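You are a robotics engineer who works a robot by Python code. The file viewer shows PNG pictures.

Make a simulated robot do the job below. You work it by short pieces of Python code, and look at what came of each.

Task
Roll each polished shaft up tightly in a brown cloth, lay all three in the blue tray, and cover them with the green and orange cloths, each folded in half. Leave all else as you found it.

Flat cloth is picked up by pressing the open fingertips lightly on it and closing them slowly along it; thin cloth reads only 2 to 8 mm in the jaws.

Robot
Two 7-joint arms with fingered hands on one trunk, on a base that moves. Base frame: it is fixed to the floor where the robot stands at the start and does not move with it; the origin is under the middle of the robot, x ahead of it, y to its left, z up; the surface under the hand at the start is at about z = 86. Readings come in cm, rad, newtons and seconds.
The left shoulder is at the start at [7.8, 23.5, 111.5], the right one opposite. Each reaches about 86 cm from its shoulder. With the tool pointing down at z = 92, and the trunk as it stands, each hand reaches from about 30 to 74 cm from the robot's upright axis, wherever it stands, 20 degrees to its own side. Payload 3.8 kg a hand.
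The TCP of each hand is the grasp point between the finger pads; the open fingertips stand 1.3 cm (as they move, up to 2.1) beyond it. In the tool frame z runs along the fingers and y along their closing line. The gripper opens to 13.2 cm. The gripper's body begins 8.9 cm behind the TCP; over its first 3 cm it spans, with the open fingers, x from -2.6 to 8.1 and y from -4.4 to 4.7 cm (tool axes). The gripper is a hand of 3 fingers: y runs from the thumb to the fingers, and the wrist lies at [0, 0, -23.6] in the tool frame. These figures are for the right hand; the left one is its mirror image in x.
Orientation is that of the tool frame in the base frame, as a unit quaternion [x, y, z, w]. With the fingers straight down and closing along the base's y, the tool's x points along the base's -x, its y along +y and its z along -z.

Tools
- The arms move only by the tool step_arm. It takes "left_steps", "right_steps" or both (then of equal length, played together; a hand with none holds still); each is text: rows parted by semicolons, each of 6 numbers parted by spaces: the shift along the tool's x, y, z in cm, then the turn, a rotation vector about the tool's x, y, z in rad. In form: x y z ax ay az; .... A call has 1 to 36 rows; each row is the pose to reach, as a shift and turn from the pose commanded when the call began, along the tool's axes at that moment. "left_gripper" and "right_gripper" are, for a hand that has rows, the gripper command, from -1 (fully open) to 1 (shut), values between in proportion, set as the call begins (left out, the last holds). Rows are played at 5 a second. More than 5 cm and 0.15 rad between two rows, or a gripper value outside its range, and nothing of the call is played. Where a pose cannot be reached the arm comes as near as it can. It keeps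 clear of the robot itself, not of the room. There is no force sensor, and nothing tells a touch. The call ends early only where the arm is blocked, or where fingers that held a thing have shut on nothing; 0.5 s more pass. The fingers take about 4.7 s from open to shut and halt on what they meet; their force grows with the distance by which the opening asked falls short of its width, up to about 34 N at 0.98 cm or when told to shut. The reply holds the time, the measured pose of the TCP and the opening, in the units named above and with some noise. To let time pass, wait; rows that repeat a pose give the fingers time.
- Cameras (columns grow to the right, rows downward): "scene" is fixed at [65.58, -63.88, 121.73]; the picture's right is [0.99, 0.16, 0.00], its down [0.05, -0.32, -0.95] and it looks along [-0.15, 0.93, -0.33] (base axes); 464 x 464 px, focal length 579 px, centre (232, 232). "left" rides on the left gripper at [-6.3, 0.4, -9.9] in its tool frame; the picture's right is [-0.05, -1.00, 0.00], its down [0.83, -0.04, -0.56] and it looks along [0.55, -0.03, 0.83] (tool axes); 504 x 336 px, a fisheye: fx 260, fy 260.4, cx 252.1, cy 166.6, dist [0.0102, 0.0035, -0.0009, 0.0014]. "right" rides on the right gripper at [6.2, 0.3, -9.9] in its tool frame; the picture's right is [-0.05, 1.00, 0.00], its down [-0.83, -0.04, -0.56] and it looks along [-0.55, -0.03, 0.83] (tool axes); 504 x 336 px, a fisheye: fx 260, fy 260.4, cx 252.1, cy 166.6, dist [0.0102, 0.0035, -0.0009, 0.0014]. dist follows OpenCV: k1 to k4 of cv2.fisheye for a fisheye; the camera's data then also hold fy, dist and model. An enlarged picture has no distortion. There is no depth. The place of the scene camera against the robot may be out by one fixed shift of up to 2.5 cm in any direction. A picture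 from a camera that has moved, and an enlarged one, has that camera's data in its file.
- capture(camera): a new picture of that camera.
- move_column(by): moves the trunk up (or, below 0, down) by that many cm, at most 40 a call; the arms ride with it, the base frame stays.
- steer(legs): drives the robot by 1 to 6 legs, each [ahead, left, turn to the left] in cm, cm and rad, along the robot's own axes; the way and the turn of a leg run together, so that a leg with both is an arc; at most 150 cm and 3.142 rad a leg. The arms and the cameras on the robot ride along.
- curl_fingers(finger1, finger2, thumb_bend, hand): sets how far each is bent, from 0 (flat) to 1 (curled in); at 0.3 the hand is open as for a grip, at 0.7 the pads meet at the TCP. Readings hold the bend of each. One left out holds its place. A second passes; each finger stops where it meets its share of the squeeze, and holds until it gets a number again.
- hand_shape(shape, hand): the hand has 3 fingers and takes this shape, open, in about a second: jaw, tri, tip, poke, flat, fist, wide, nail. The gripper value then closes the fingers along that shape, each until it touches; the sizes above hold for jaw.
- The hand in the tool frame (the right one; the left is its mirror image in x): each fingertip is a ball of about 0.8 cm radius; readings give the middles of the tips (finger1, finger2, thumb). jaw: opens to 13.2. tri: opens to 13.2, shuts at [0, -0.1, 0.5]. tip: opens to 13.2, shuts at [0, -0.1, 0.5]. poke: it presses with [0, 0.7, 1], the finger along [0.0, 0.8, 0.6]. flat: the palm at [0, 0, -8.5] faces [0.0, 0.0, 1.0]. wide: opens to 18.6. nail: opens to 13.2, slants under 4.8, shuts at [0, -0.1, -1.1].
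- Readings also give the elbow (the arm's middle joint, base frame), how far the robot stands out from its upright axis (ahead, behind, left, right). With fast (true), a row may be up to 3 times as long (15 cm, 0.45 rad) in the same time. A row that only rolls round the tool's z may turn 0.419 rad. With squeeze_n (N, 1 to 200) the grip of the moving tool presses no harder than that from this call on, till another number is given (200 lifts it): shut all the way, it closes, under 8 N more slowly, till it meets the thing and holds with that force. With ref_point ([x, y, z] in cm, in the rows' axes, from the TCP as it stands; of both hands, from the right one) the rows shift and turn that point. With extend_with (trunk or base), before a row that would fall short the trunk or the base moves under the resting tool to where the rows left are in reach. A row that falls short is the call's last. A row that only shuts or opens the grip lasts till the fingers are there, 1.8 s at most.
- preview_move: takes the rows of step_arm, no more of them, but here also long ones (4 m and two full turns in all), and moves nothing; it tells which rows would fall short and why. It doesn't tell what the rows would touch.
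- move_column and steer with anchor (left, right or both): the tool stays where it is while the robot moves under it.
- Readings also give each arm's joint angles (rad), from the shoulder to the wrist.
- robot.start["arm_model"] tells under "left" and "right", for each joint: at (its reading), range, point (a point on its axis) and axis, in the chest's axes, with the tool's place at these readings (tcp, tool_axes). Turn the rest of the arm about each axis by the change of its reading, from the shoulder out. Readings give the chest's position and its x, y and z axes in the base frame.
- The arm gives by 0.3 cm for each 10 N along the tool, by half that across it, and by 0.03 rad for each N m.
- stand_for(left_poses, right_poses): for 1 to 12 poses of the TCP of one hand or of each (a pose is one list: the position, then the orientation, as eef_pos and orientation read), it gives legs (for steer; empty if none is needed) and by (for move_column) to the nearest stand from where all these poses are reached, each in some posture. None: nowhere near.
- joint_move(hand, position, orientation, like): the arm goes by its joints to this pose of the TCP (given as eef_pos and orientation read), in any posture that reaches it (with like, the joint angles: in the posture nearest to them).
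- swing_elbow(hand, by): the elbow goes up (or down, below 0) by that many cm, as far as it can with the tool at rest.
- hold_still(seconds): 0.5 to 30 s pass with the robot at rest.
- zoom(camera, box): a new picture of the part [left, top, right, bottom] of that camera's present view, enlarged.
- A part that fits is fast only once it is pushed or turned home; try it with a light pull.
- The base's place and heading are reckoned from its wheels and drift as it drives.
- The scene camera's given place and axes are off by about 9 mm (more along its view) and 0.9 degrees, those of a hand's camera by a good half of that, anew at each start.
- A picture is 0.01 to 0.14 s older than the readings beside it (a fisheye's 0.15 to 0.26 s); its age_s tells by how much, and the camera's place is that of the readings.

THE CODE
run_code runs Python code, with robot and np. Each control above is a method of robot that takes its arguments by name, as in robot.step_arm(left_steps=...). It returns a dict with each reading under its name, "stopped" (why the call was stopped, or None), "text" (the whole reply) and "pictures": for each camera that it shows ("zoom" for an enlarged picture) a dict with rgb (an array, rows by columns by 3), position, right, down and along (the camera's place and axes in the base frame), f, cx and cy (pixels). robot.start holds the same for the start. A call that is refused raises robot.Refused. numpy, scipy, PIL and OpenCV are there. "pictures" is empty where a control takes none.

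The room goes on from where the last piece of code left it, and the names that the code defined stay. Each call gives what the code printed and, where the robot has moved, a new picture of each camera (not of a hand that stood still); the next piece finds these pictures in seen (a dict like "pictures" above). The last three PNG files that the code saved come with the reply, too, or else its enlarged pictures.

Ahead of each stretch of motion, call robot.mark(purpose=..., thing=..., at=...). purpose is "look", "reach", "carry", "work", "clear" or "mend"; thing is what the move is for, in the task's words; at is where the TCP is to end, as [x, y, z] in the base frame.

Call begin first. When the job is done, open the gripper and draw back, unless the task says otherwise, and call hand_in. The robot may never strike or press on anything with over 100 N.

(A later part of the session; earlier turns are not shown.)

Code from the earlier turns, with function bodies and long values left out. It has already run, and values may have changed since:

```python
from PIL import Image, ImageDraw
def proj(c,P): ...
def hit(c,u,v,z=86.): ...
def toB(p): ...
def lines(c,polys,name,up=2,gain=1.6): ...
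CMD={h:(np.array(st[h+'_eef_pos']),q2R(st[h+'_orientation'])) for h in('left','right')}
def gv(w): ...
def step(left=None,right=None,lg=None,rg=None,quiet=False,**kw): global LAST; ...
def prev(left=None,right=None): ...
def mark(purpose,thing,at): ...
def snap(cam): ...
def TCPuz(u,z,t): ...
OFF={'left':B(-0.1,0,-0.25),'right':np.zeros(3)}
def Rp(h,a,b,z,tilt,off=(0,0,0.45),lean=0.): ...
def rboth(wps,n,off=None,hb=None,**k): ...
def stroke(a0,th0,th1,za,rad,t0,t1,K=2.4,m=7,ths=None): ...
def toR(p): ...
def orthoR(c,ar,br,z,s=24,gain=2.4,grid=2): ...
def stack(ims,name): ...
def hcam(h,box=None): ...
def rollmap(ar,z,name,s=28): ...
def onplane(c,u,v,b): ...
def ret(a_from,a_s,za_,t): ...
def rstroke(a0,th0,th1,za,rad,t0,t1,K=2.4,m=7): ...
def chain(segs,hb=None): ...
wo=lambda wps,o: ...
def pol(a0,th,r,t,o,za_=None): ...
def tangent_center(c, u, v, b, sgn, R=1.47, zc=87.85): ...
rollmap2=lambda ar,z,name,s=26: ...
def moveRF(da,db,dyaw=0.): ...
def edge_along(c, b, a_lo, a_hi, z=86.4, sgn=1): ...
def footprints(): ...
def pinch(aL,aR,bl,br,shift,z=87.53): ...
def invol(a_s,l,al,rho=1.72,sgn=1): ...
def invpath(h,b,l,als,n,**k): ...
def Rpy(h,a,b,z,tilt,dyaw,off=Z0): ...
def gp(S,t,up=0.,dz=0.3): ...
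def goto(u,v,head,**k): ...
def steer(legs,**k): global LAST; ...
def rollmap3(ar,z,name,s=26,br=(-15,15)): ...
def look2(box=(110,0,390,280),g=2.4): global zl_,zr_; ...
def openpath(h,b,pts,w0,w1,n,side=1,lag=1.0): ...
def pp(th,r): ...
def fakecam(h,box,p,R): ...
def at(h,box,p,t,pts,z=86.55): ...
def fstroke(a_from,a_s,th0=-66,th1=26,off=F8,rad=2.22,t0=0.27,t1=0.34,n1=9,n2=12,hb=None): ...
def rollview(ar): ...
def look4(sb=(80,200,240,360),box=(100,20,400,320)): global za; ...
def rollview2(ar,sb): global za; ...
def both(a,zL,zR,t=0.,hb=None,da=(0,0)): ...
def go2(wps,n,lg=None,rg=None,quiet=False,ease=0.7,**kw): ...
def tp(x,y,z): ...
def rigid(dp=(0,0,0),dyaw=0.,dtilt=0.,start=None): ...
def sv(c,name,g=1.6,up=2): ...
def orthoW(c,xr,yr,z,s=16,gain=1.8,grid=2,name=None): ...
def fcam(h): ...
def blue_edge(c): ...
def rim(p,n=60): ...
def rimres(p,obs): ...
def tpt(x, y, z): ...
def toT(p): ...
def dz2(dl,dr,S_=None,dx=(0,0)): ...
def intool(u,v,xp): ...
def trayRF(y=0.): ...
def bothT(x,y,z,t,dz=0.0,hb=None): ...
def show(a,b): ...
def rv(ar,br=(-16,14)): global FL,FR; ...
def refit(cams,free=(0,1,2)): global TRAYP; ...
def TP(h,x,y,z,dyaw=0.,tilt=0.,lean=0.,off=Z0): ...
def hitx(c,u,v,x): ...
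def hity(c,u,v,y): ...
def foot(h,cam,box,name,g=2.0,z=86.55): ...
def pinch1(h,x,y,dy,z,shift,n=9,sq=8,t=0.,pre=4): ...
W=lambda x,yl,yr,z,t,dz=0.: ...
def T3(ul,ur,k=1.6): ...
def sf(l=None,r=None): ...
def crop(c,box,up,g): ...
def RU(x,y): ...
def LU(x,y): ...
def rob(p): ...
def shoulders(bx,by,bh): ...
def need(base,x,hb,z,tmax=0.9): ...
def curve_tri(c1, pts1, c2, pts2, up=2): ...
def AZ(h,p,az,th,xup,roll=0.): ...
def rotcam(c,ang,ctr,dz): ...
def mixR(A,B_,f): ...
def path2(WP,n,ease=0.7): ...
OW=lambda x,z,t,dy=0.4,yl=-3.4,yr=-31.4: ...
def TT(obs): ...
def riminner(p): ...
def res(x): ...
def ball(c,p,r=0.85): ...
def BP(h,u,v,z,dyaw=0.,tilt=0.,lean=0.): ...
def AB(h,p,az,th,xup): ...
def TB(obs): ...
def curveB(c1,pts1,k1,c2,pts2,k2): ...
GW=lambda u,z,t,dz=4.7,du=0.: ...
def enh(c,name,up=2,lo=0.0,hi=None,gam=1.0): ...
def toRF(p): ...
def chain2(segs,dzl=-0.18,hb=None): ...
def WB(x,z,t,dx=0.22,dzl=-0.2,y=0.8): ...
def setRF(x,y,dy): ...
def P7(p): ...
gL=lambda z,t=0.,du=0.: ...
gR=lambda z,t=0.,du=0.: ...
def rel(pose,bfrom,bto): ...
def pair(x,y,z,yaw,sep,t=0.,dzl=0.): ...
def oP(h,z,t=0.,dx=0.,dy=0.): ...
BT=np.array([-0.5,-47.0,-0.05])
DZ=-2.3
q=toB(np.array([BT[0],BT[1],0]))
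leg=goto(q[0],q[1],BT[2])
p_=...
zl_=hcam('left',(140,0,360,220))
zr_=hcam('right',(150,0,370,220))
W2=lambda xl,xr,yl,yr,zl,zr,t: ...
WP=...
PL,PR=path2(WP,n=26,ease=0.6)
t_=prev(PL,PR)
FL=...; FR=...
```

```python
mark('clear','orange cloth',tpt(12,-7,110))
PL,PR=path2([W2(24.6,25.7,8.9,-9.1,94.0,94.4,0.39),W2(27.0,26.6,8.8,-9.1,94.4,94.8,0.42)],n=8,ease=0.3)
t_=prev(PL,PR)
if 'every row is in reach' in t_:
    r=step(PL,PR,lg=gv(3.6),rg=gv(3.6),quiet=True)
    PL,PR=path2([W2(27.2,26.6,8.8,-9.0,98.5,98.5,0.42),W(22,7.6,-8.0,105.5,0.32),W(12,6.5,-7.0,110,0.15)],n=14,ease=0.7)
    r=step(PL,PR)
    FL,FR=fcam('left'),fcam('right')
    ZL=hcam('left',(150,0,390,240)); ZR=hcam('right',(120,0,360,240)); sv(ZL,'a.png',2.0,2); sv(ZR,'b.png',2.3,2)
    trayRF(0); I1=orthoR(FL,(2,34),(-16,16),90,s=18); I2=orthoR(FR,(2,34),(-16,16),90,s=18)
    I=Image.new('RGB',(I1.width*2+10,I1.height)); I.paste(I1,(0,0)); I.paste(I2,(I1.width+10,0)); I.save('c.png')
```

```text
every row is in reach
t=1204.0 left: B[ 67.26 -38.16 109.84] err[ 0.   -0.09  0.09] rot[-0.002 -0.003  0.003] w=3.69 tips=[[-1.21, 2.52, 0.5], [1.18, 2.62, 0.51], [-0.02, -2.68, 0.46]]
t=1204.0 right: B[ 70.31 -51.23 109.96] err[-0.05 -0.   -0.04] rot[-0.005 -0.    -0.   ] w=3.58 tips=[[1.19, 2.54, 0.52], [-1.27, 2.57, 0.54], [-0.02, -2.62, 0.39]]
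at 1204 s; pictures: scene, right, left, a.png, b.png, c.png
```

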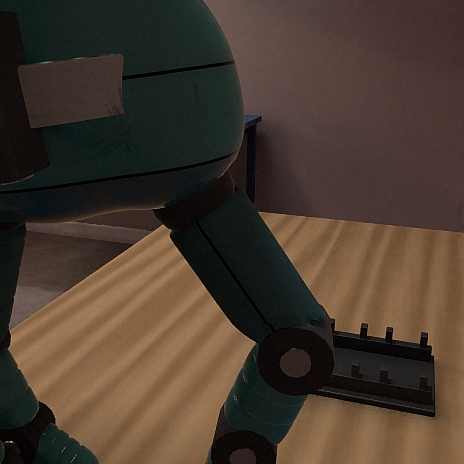

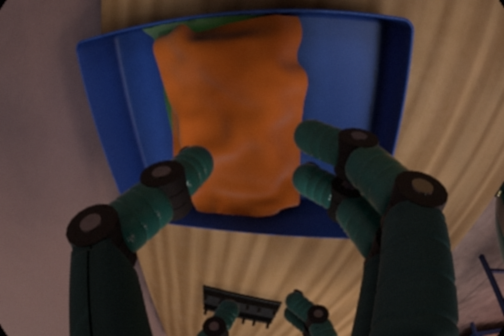

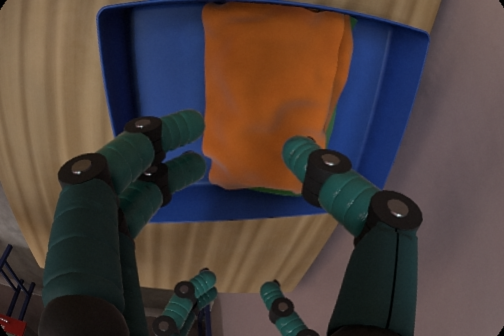

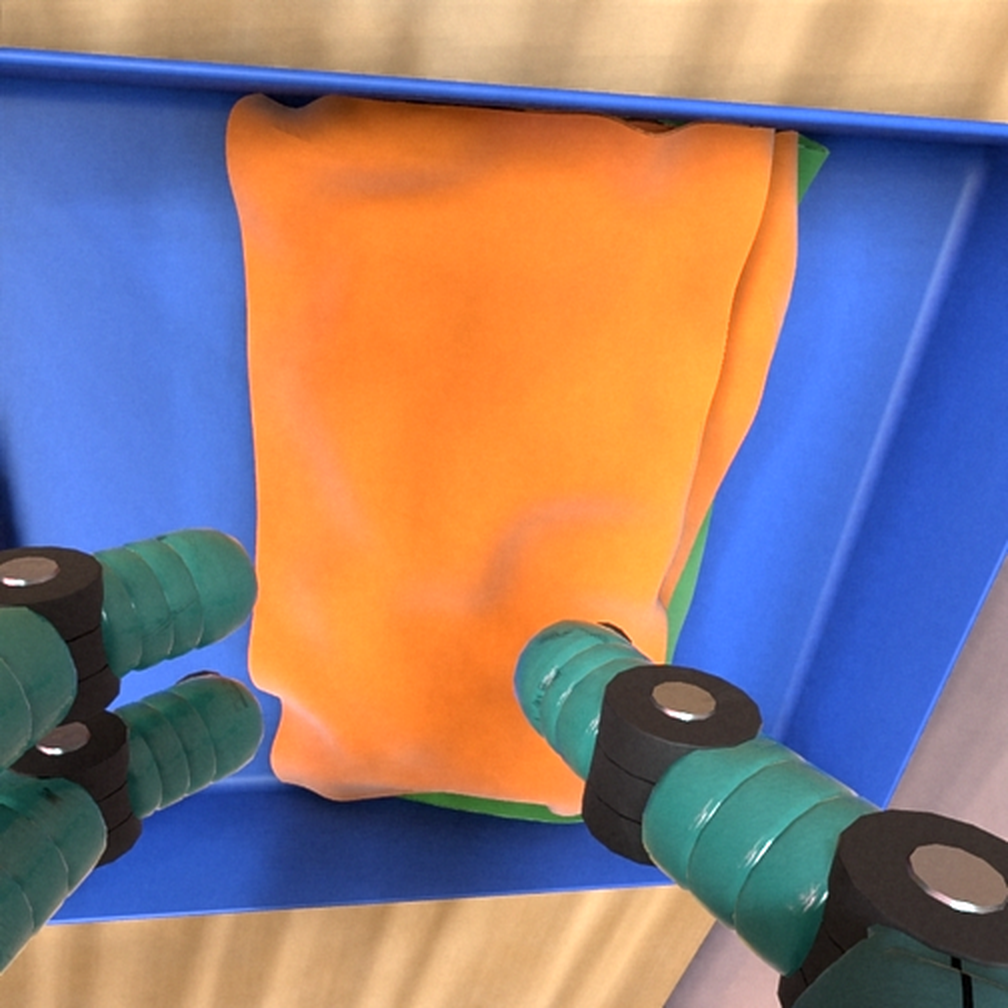

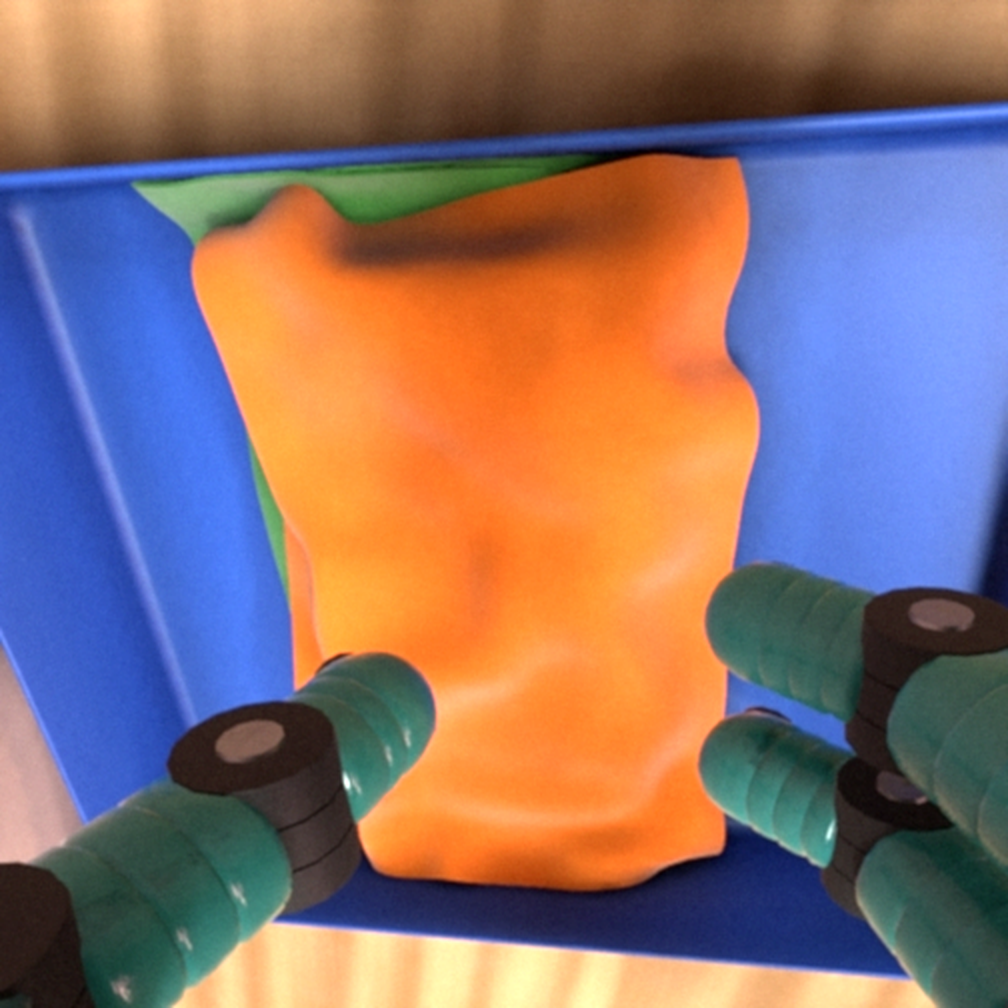

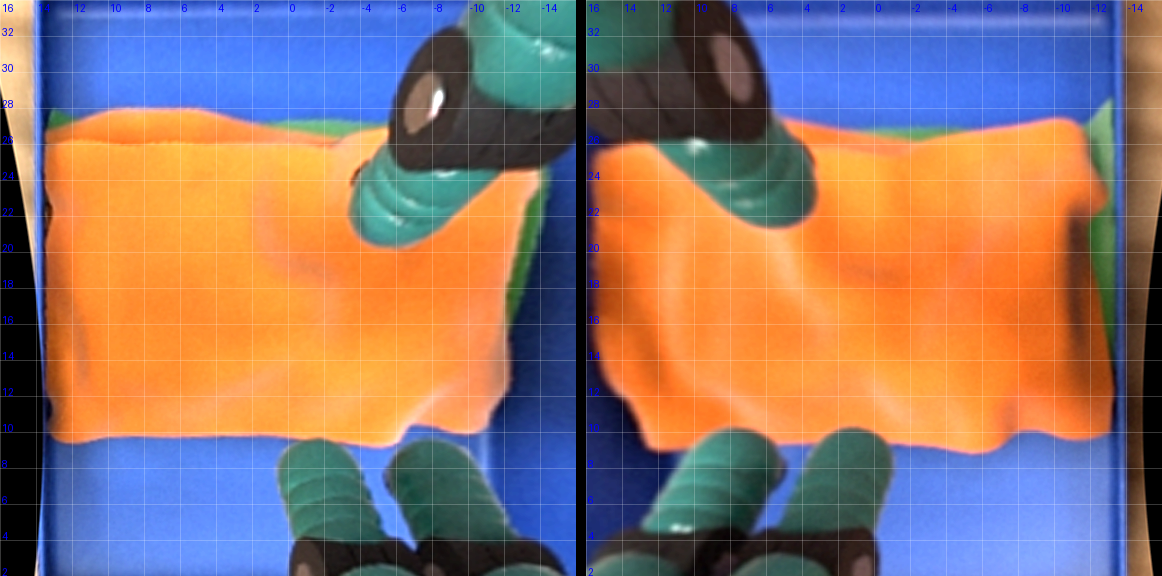

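```python
a1=hcam('left',(185,0,265,80)); a2=hcam('left',(305,0,385,80)); a3=hcam('left',(180,130,260,210)); a4=hcam('right',(135,5,225,95)); a5=hcam('right',(245,0,335,90)); a6=hcam('right',(240,160,320,240))
def tile(cs,name,g=2.0):
    ims=[Image.fromarray(np.clip(c['rgb'].astype(float)*g,0,255).astype(np.uint8)) for c in cs]
    W_=Image.new('RGB',(sum(i.width for i in ims),max(i.height for i in ims))); x=0
    for i in ims: W_.paste(i,(x,0)); x+=i.width
    W_=W_.resize((int(W_.width*1.3),int(W_.height*1.3)),Image.LANCZOS); W_.save(name)
tile([a1,a2],'a.png',1.8); tile([a4,a5],'b.png',2.0); tile([a3,a6],'c.png',1.9)
```

```text
at 1204 s; pictures: a.png, b.png, c.png
```

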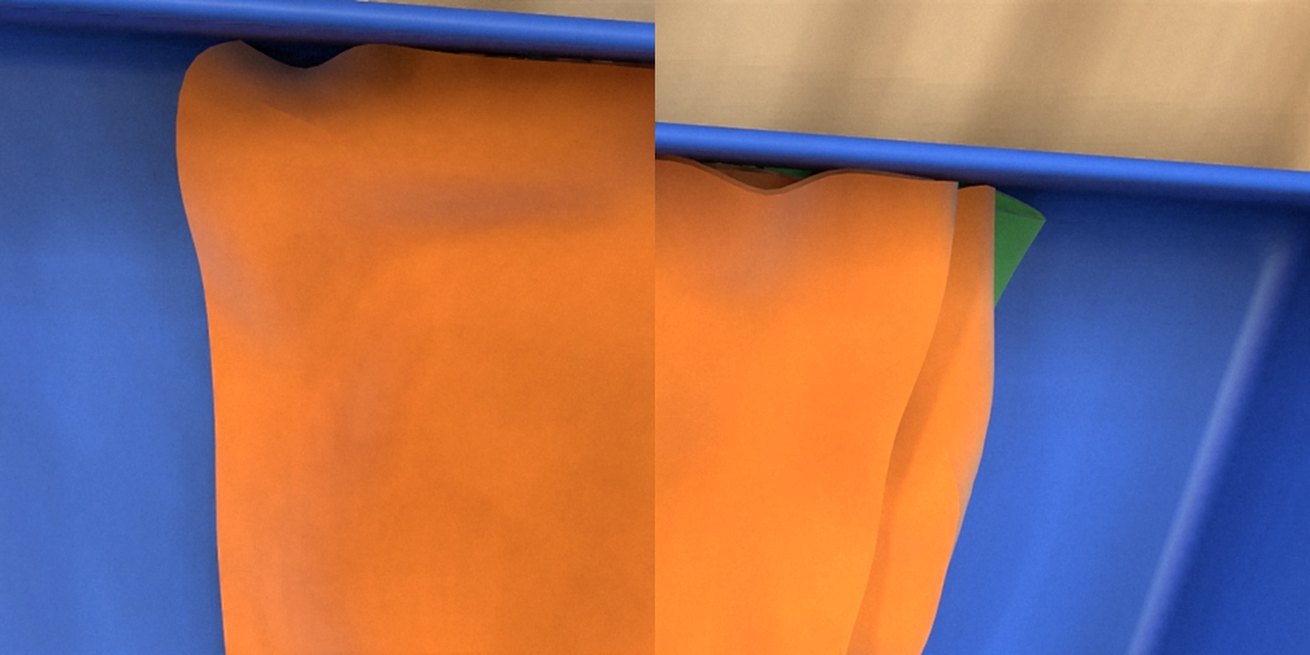

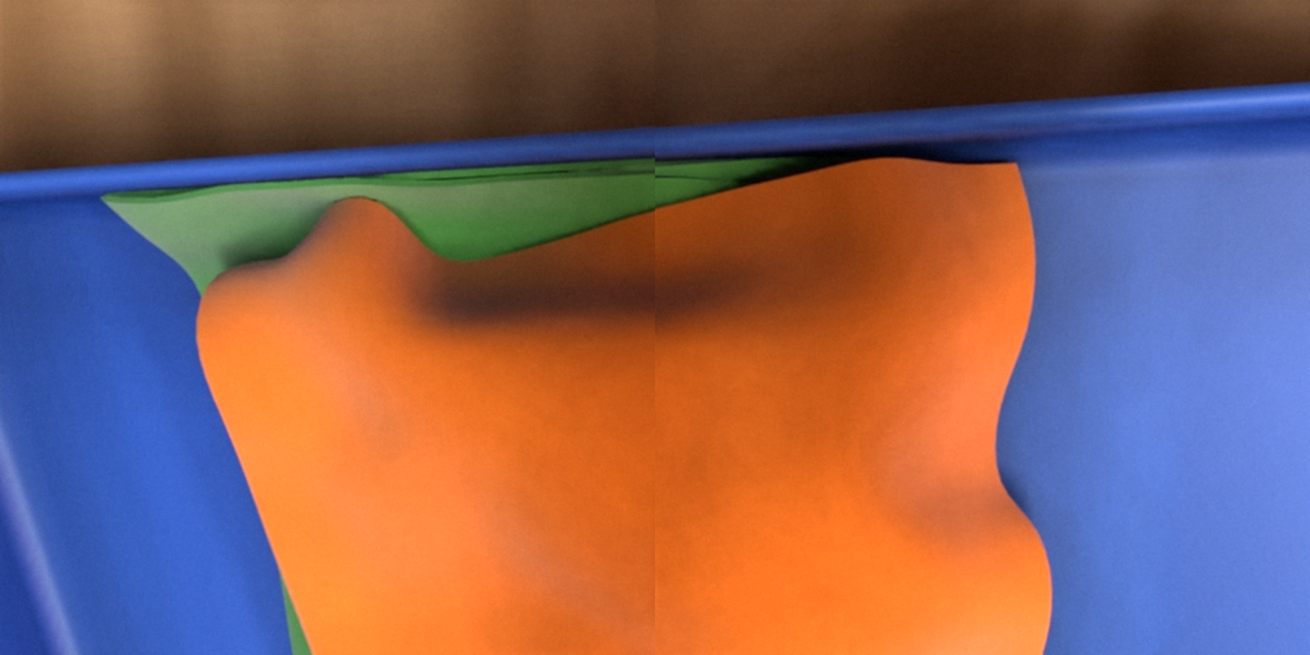

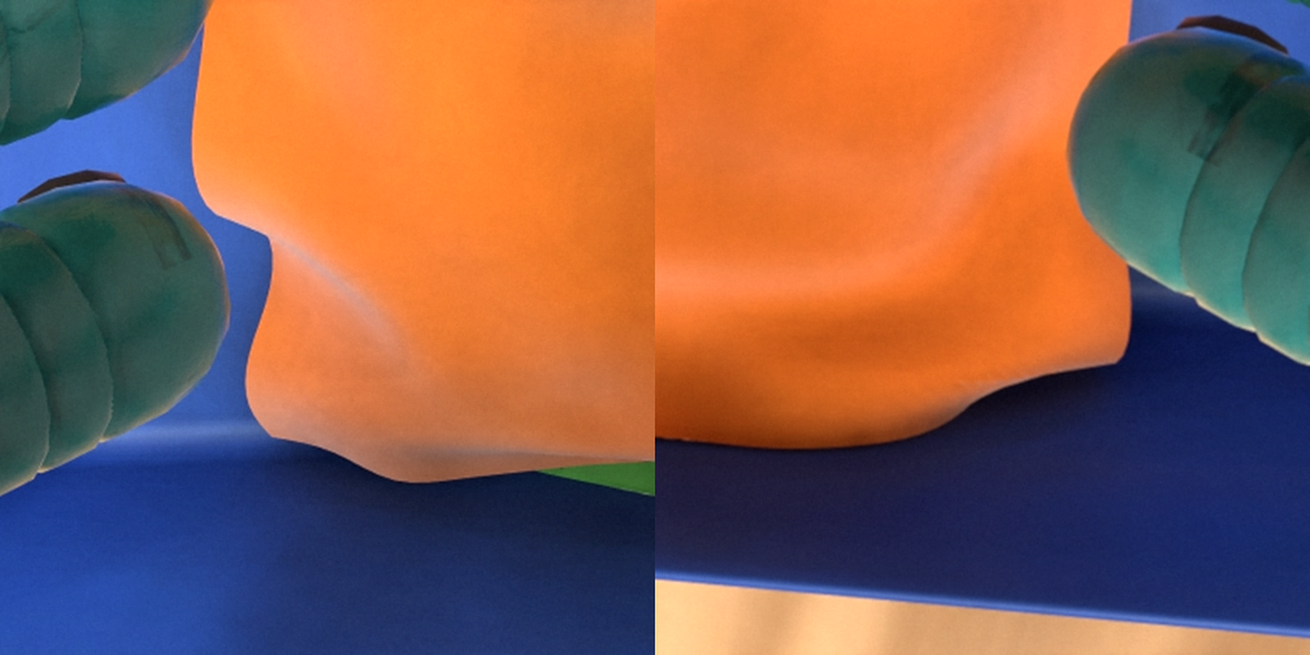

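```python
PL,PR=path2([W(0,7.5,-7.8,108.5,0.12),W(-12,8.5,-8.5,102,0.1)],n=13,ease=0.8)
t_=prev(PL,PR)
if 'every row is in reach' in t_:
    mark('clear','blue tray with the covered rolls',PR[-1][0])
    r=step(PL,PR,lg=-1,rg=-1,squeeze_n=200)
    FL,FR=fcam('left'),fcam('right'); sv(FL,'a.png',1.8); sv(FR,'b.png',2.0)
    print(proj(FL,np.array([tpt(9.5,y,88) for y in(13,0,-13)])).round(0),proj(FR,np.array([tpt(9.5,y,88) for y in(13,0,-13)])).round(0))
```

```text
every row is in reach
t=1207.1 left: B[ 43.41 -41.54 101.83] err[-0.   -0.06  0.08] rot[ 0.005 -0.005  0.006] w=13.14 tips=[[-1.15, 7.39, 0.48], [1.24, 7.53, 0.5], [0.0, -7.59, 0.44]]
t=1207.1 right: B[ 47.31 -58.06 102.  ] err[ 0.   -0.01  0.  ] rot[-0.    -0.002 -0.002] w=13.19 tips=[[1.26, 7.47, 0.49], [-1.23, 7.41, 0.54], [0.01, -7.54, 0.46]]
[[427.  57.]
 [397. 154.]
 [367. 223.]] [[132. 229.]
 [103. 158.]
 [ 74.  60.]]
at 1207 s; pictures: scene, right, left, a.png, b.png
```

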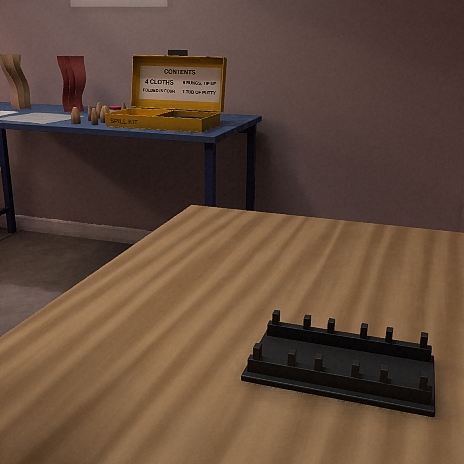

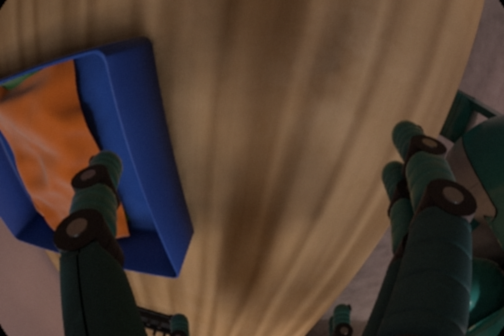

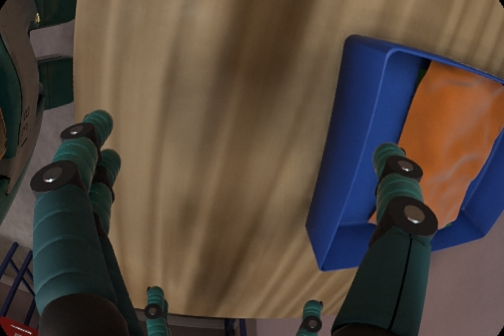

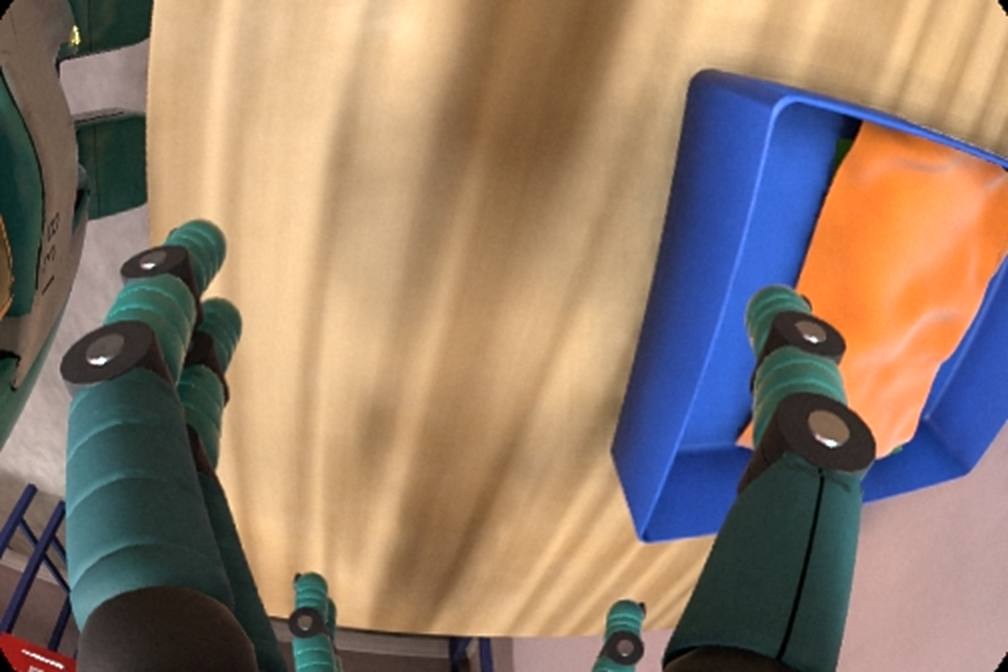

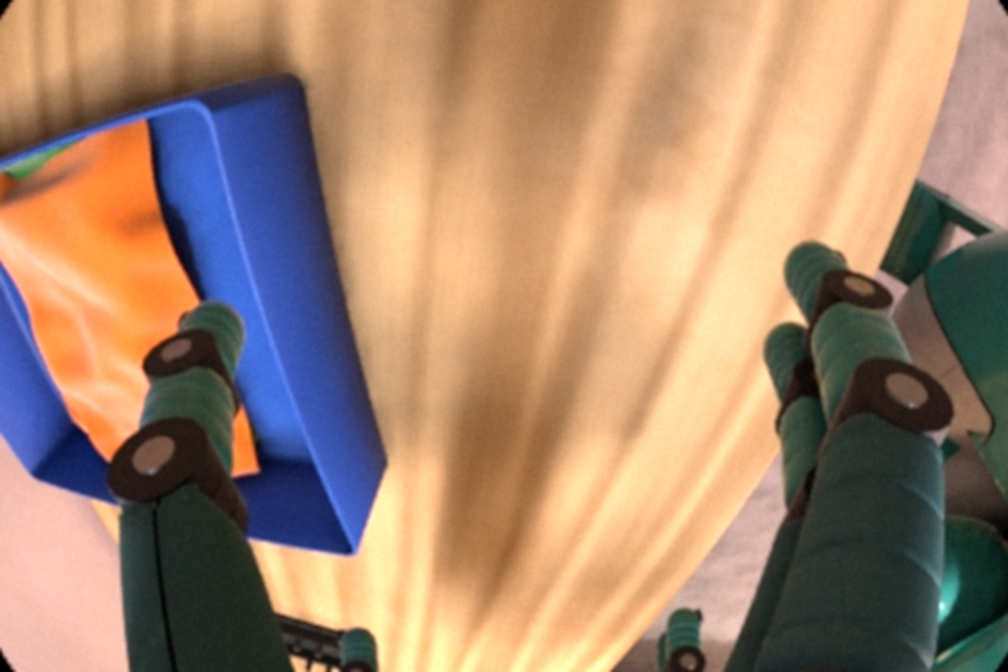

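```python
b1=hcam('left',(390,40,470,120)); b2=hcam('left',(370,95,440,165)); b3=hcam('right',(40,45,120,125)); b4=hcam('right',(90,185,160,255))
def tile2(cs,name,g=2.0,gam=0.6):
    ims=[Image.fromarray((np.clip(c['rgb'].astype(float)*g/255,0,1)**gam*255).astype(np.uint8)) for c in cs]
    W_=Image.new('RGB',(sum(i.width for i in ims),max(i.height for i in ims))); x=0
    for i in ims: W_.paste(i,(x,0)); x+=i.width
    W_=W_.resize((int(W_.width*1.3),int(W_.height*1.3)),Image.LANCZOS); W_.save(name)
tile2([b1,b2],'a.png',1.6); tile2([b3,b4],'b.png',1.8)
```

```text
at 1207 s; pictures: a.png, b.png
```

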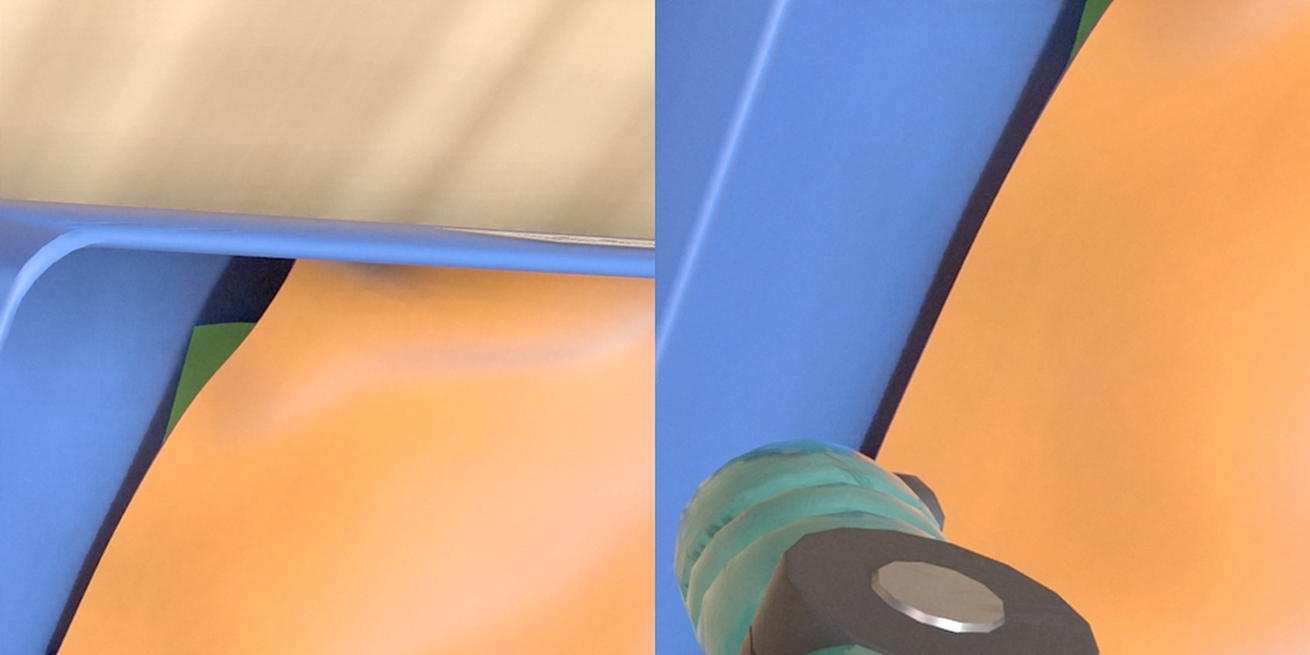

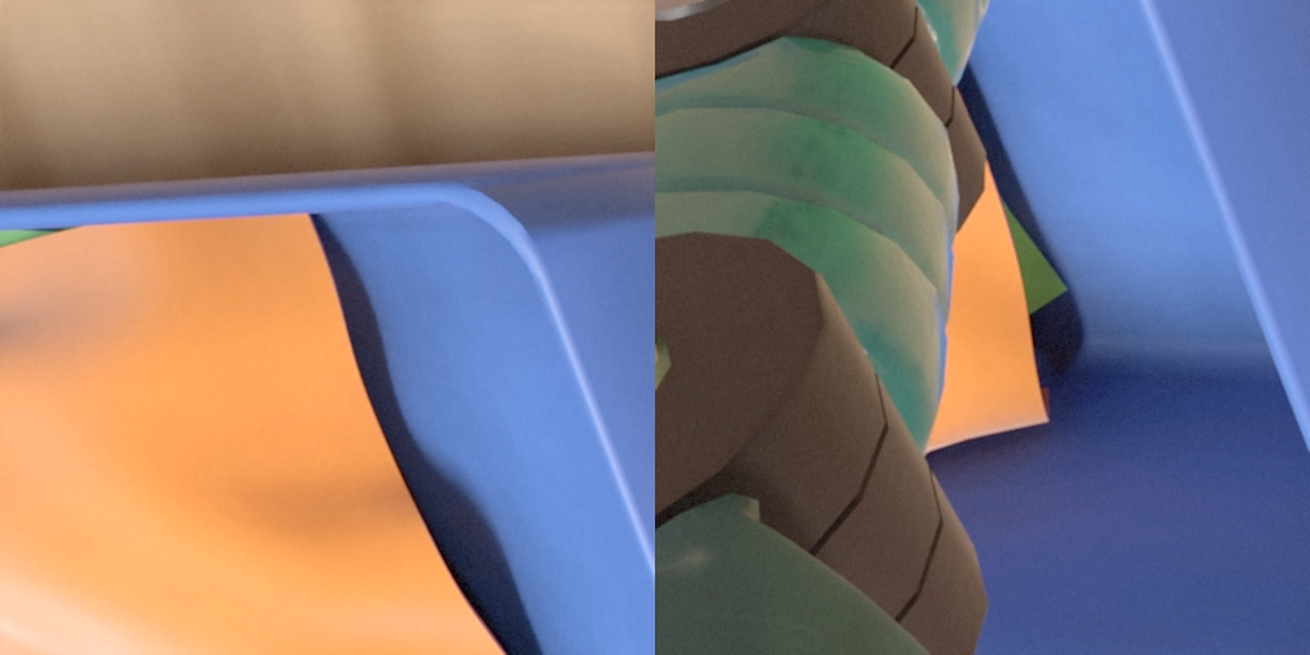

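Request:
hand_in()

```text
Handed in.
```

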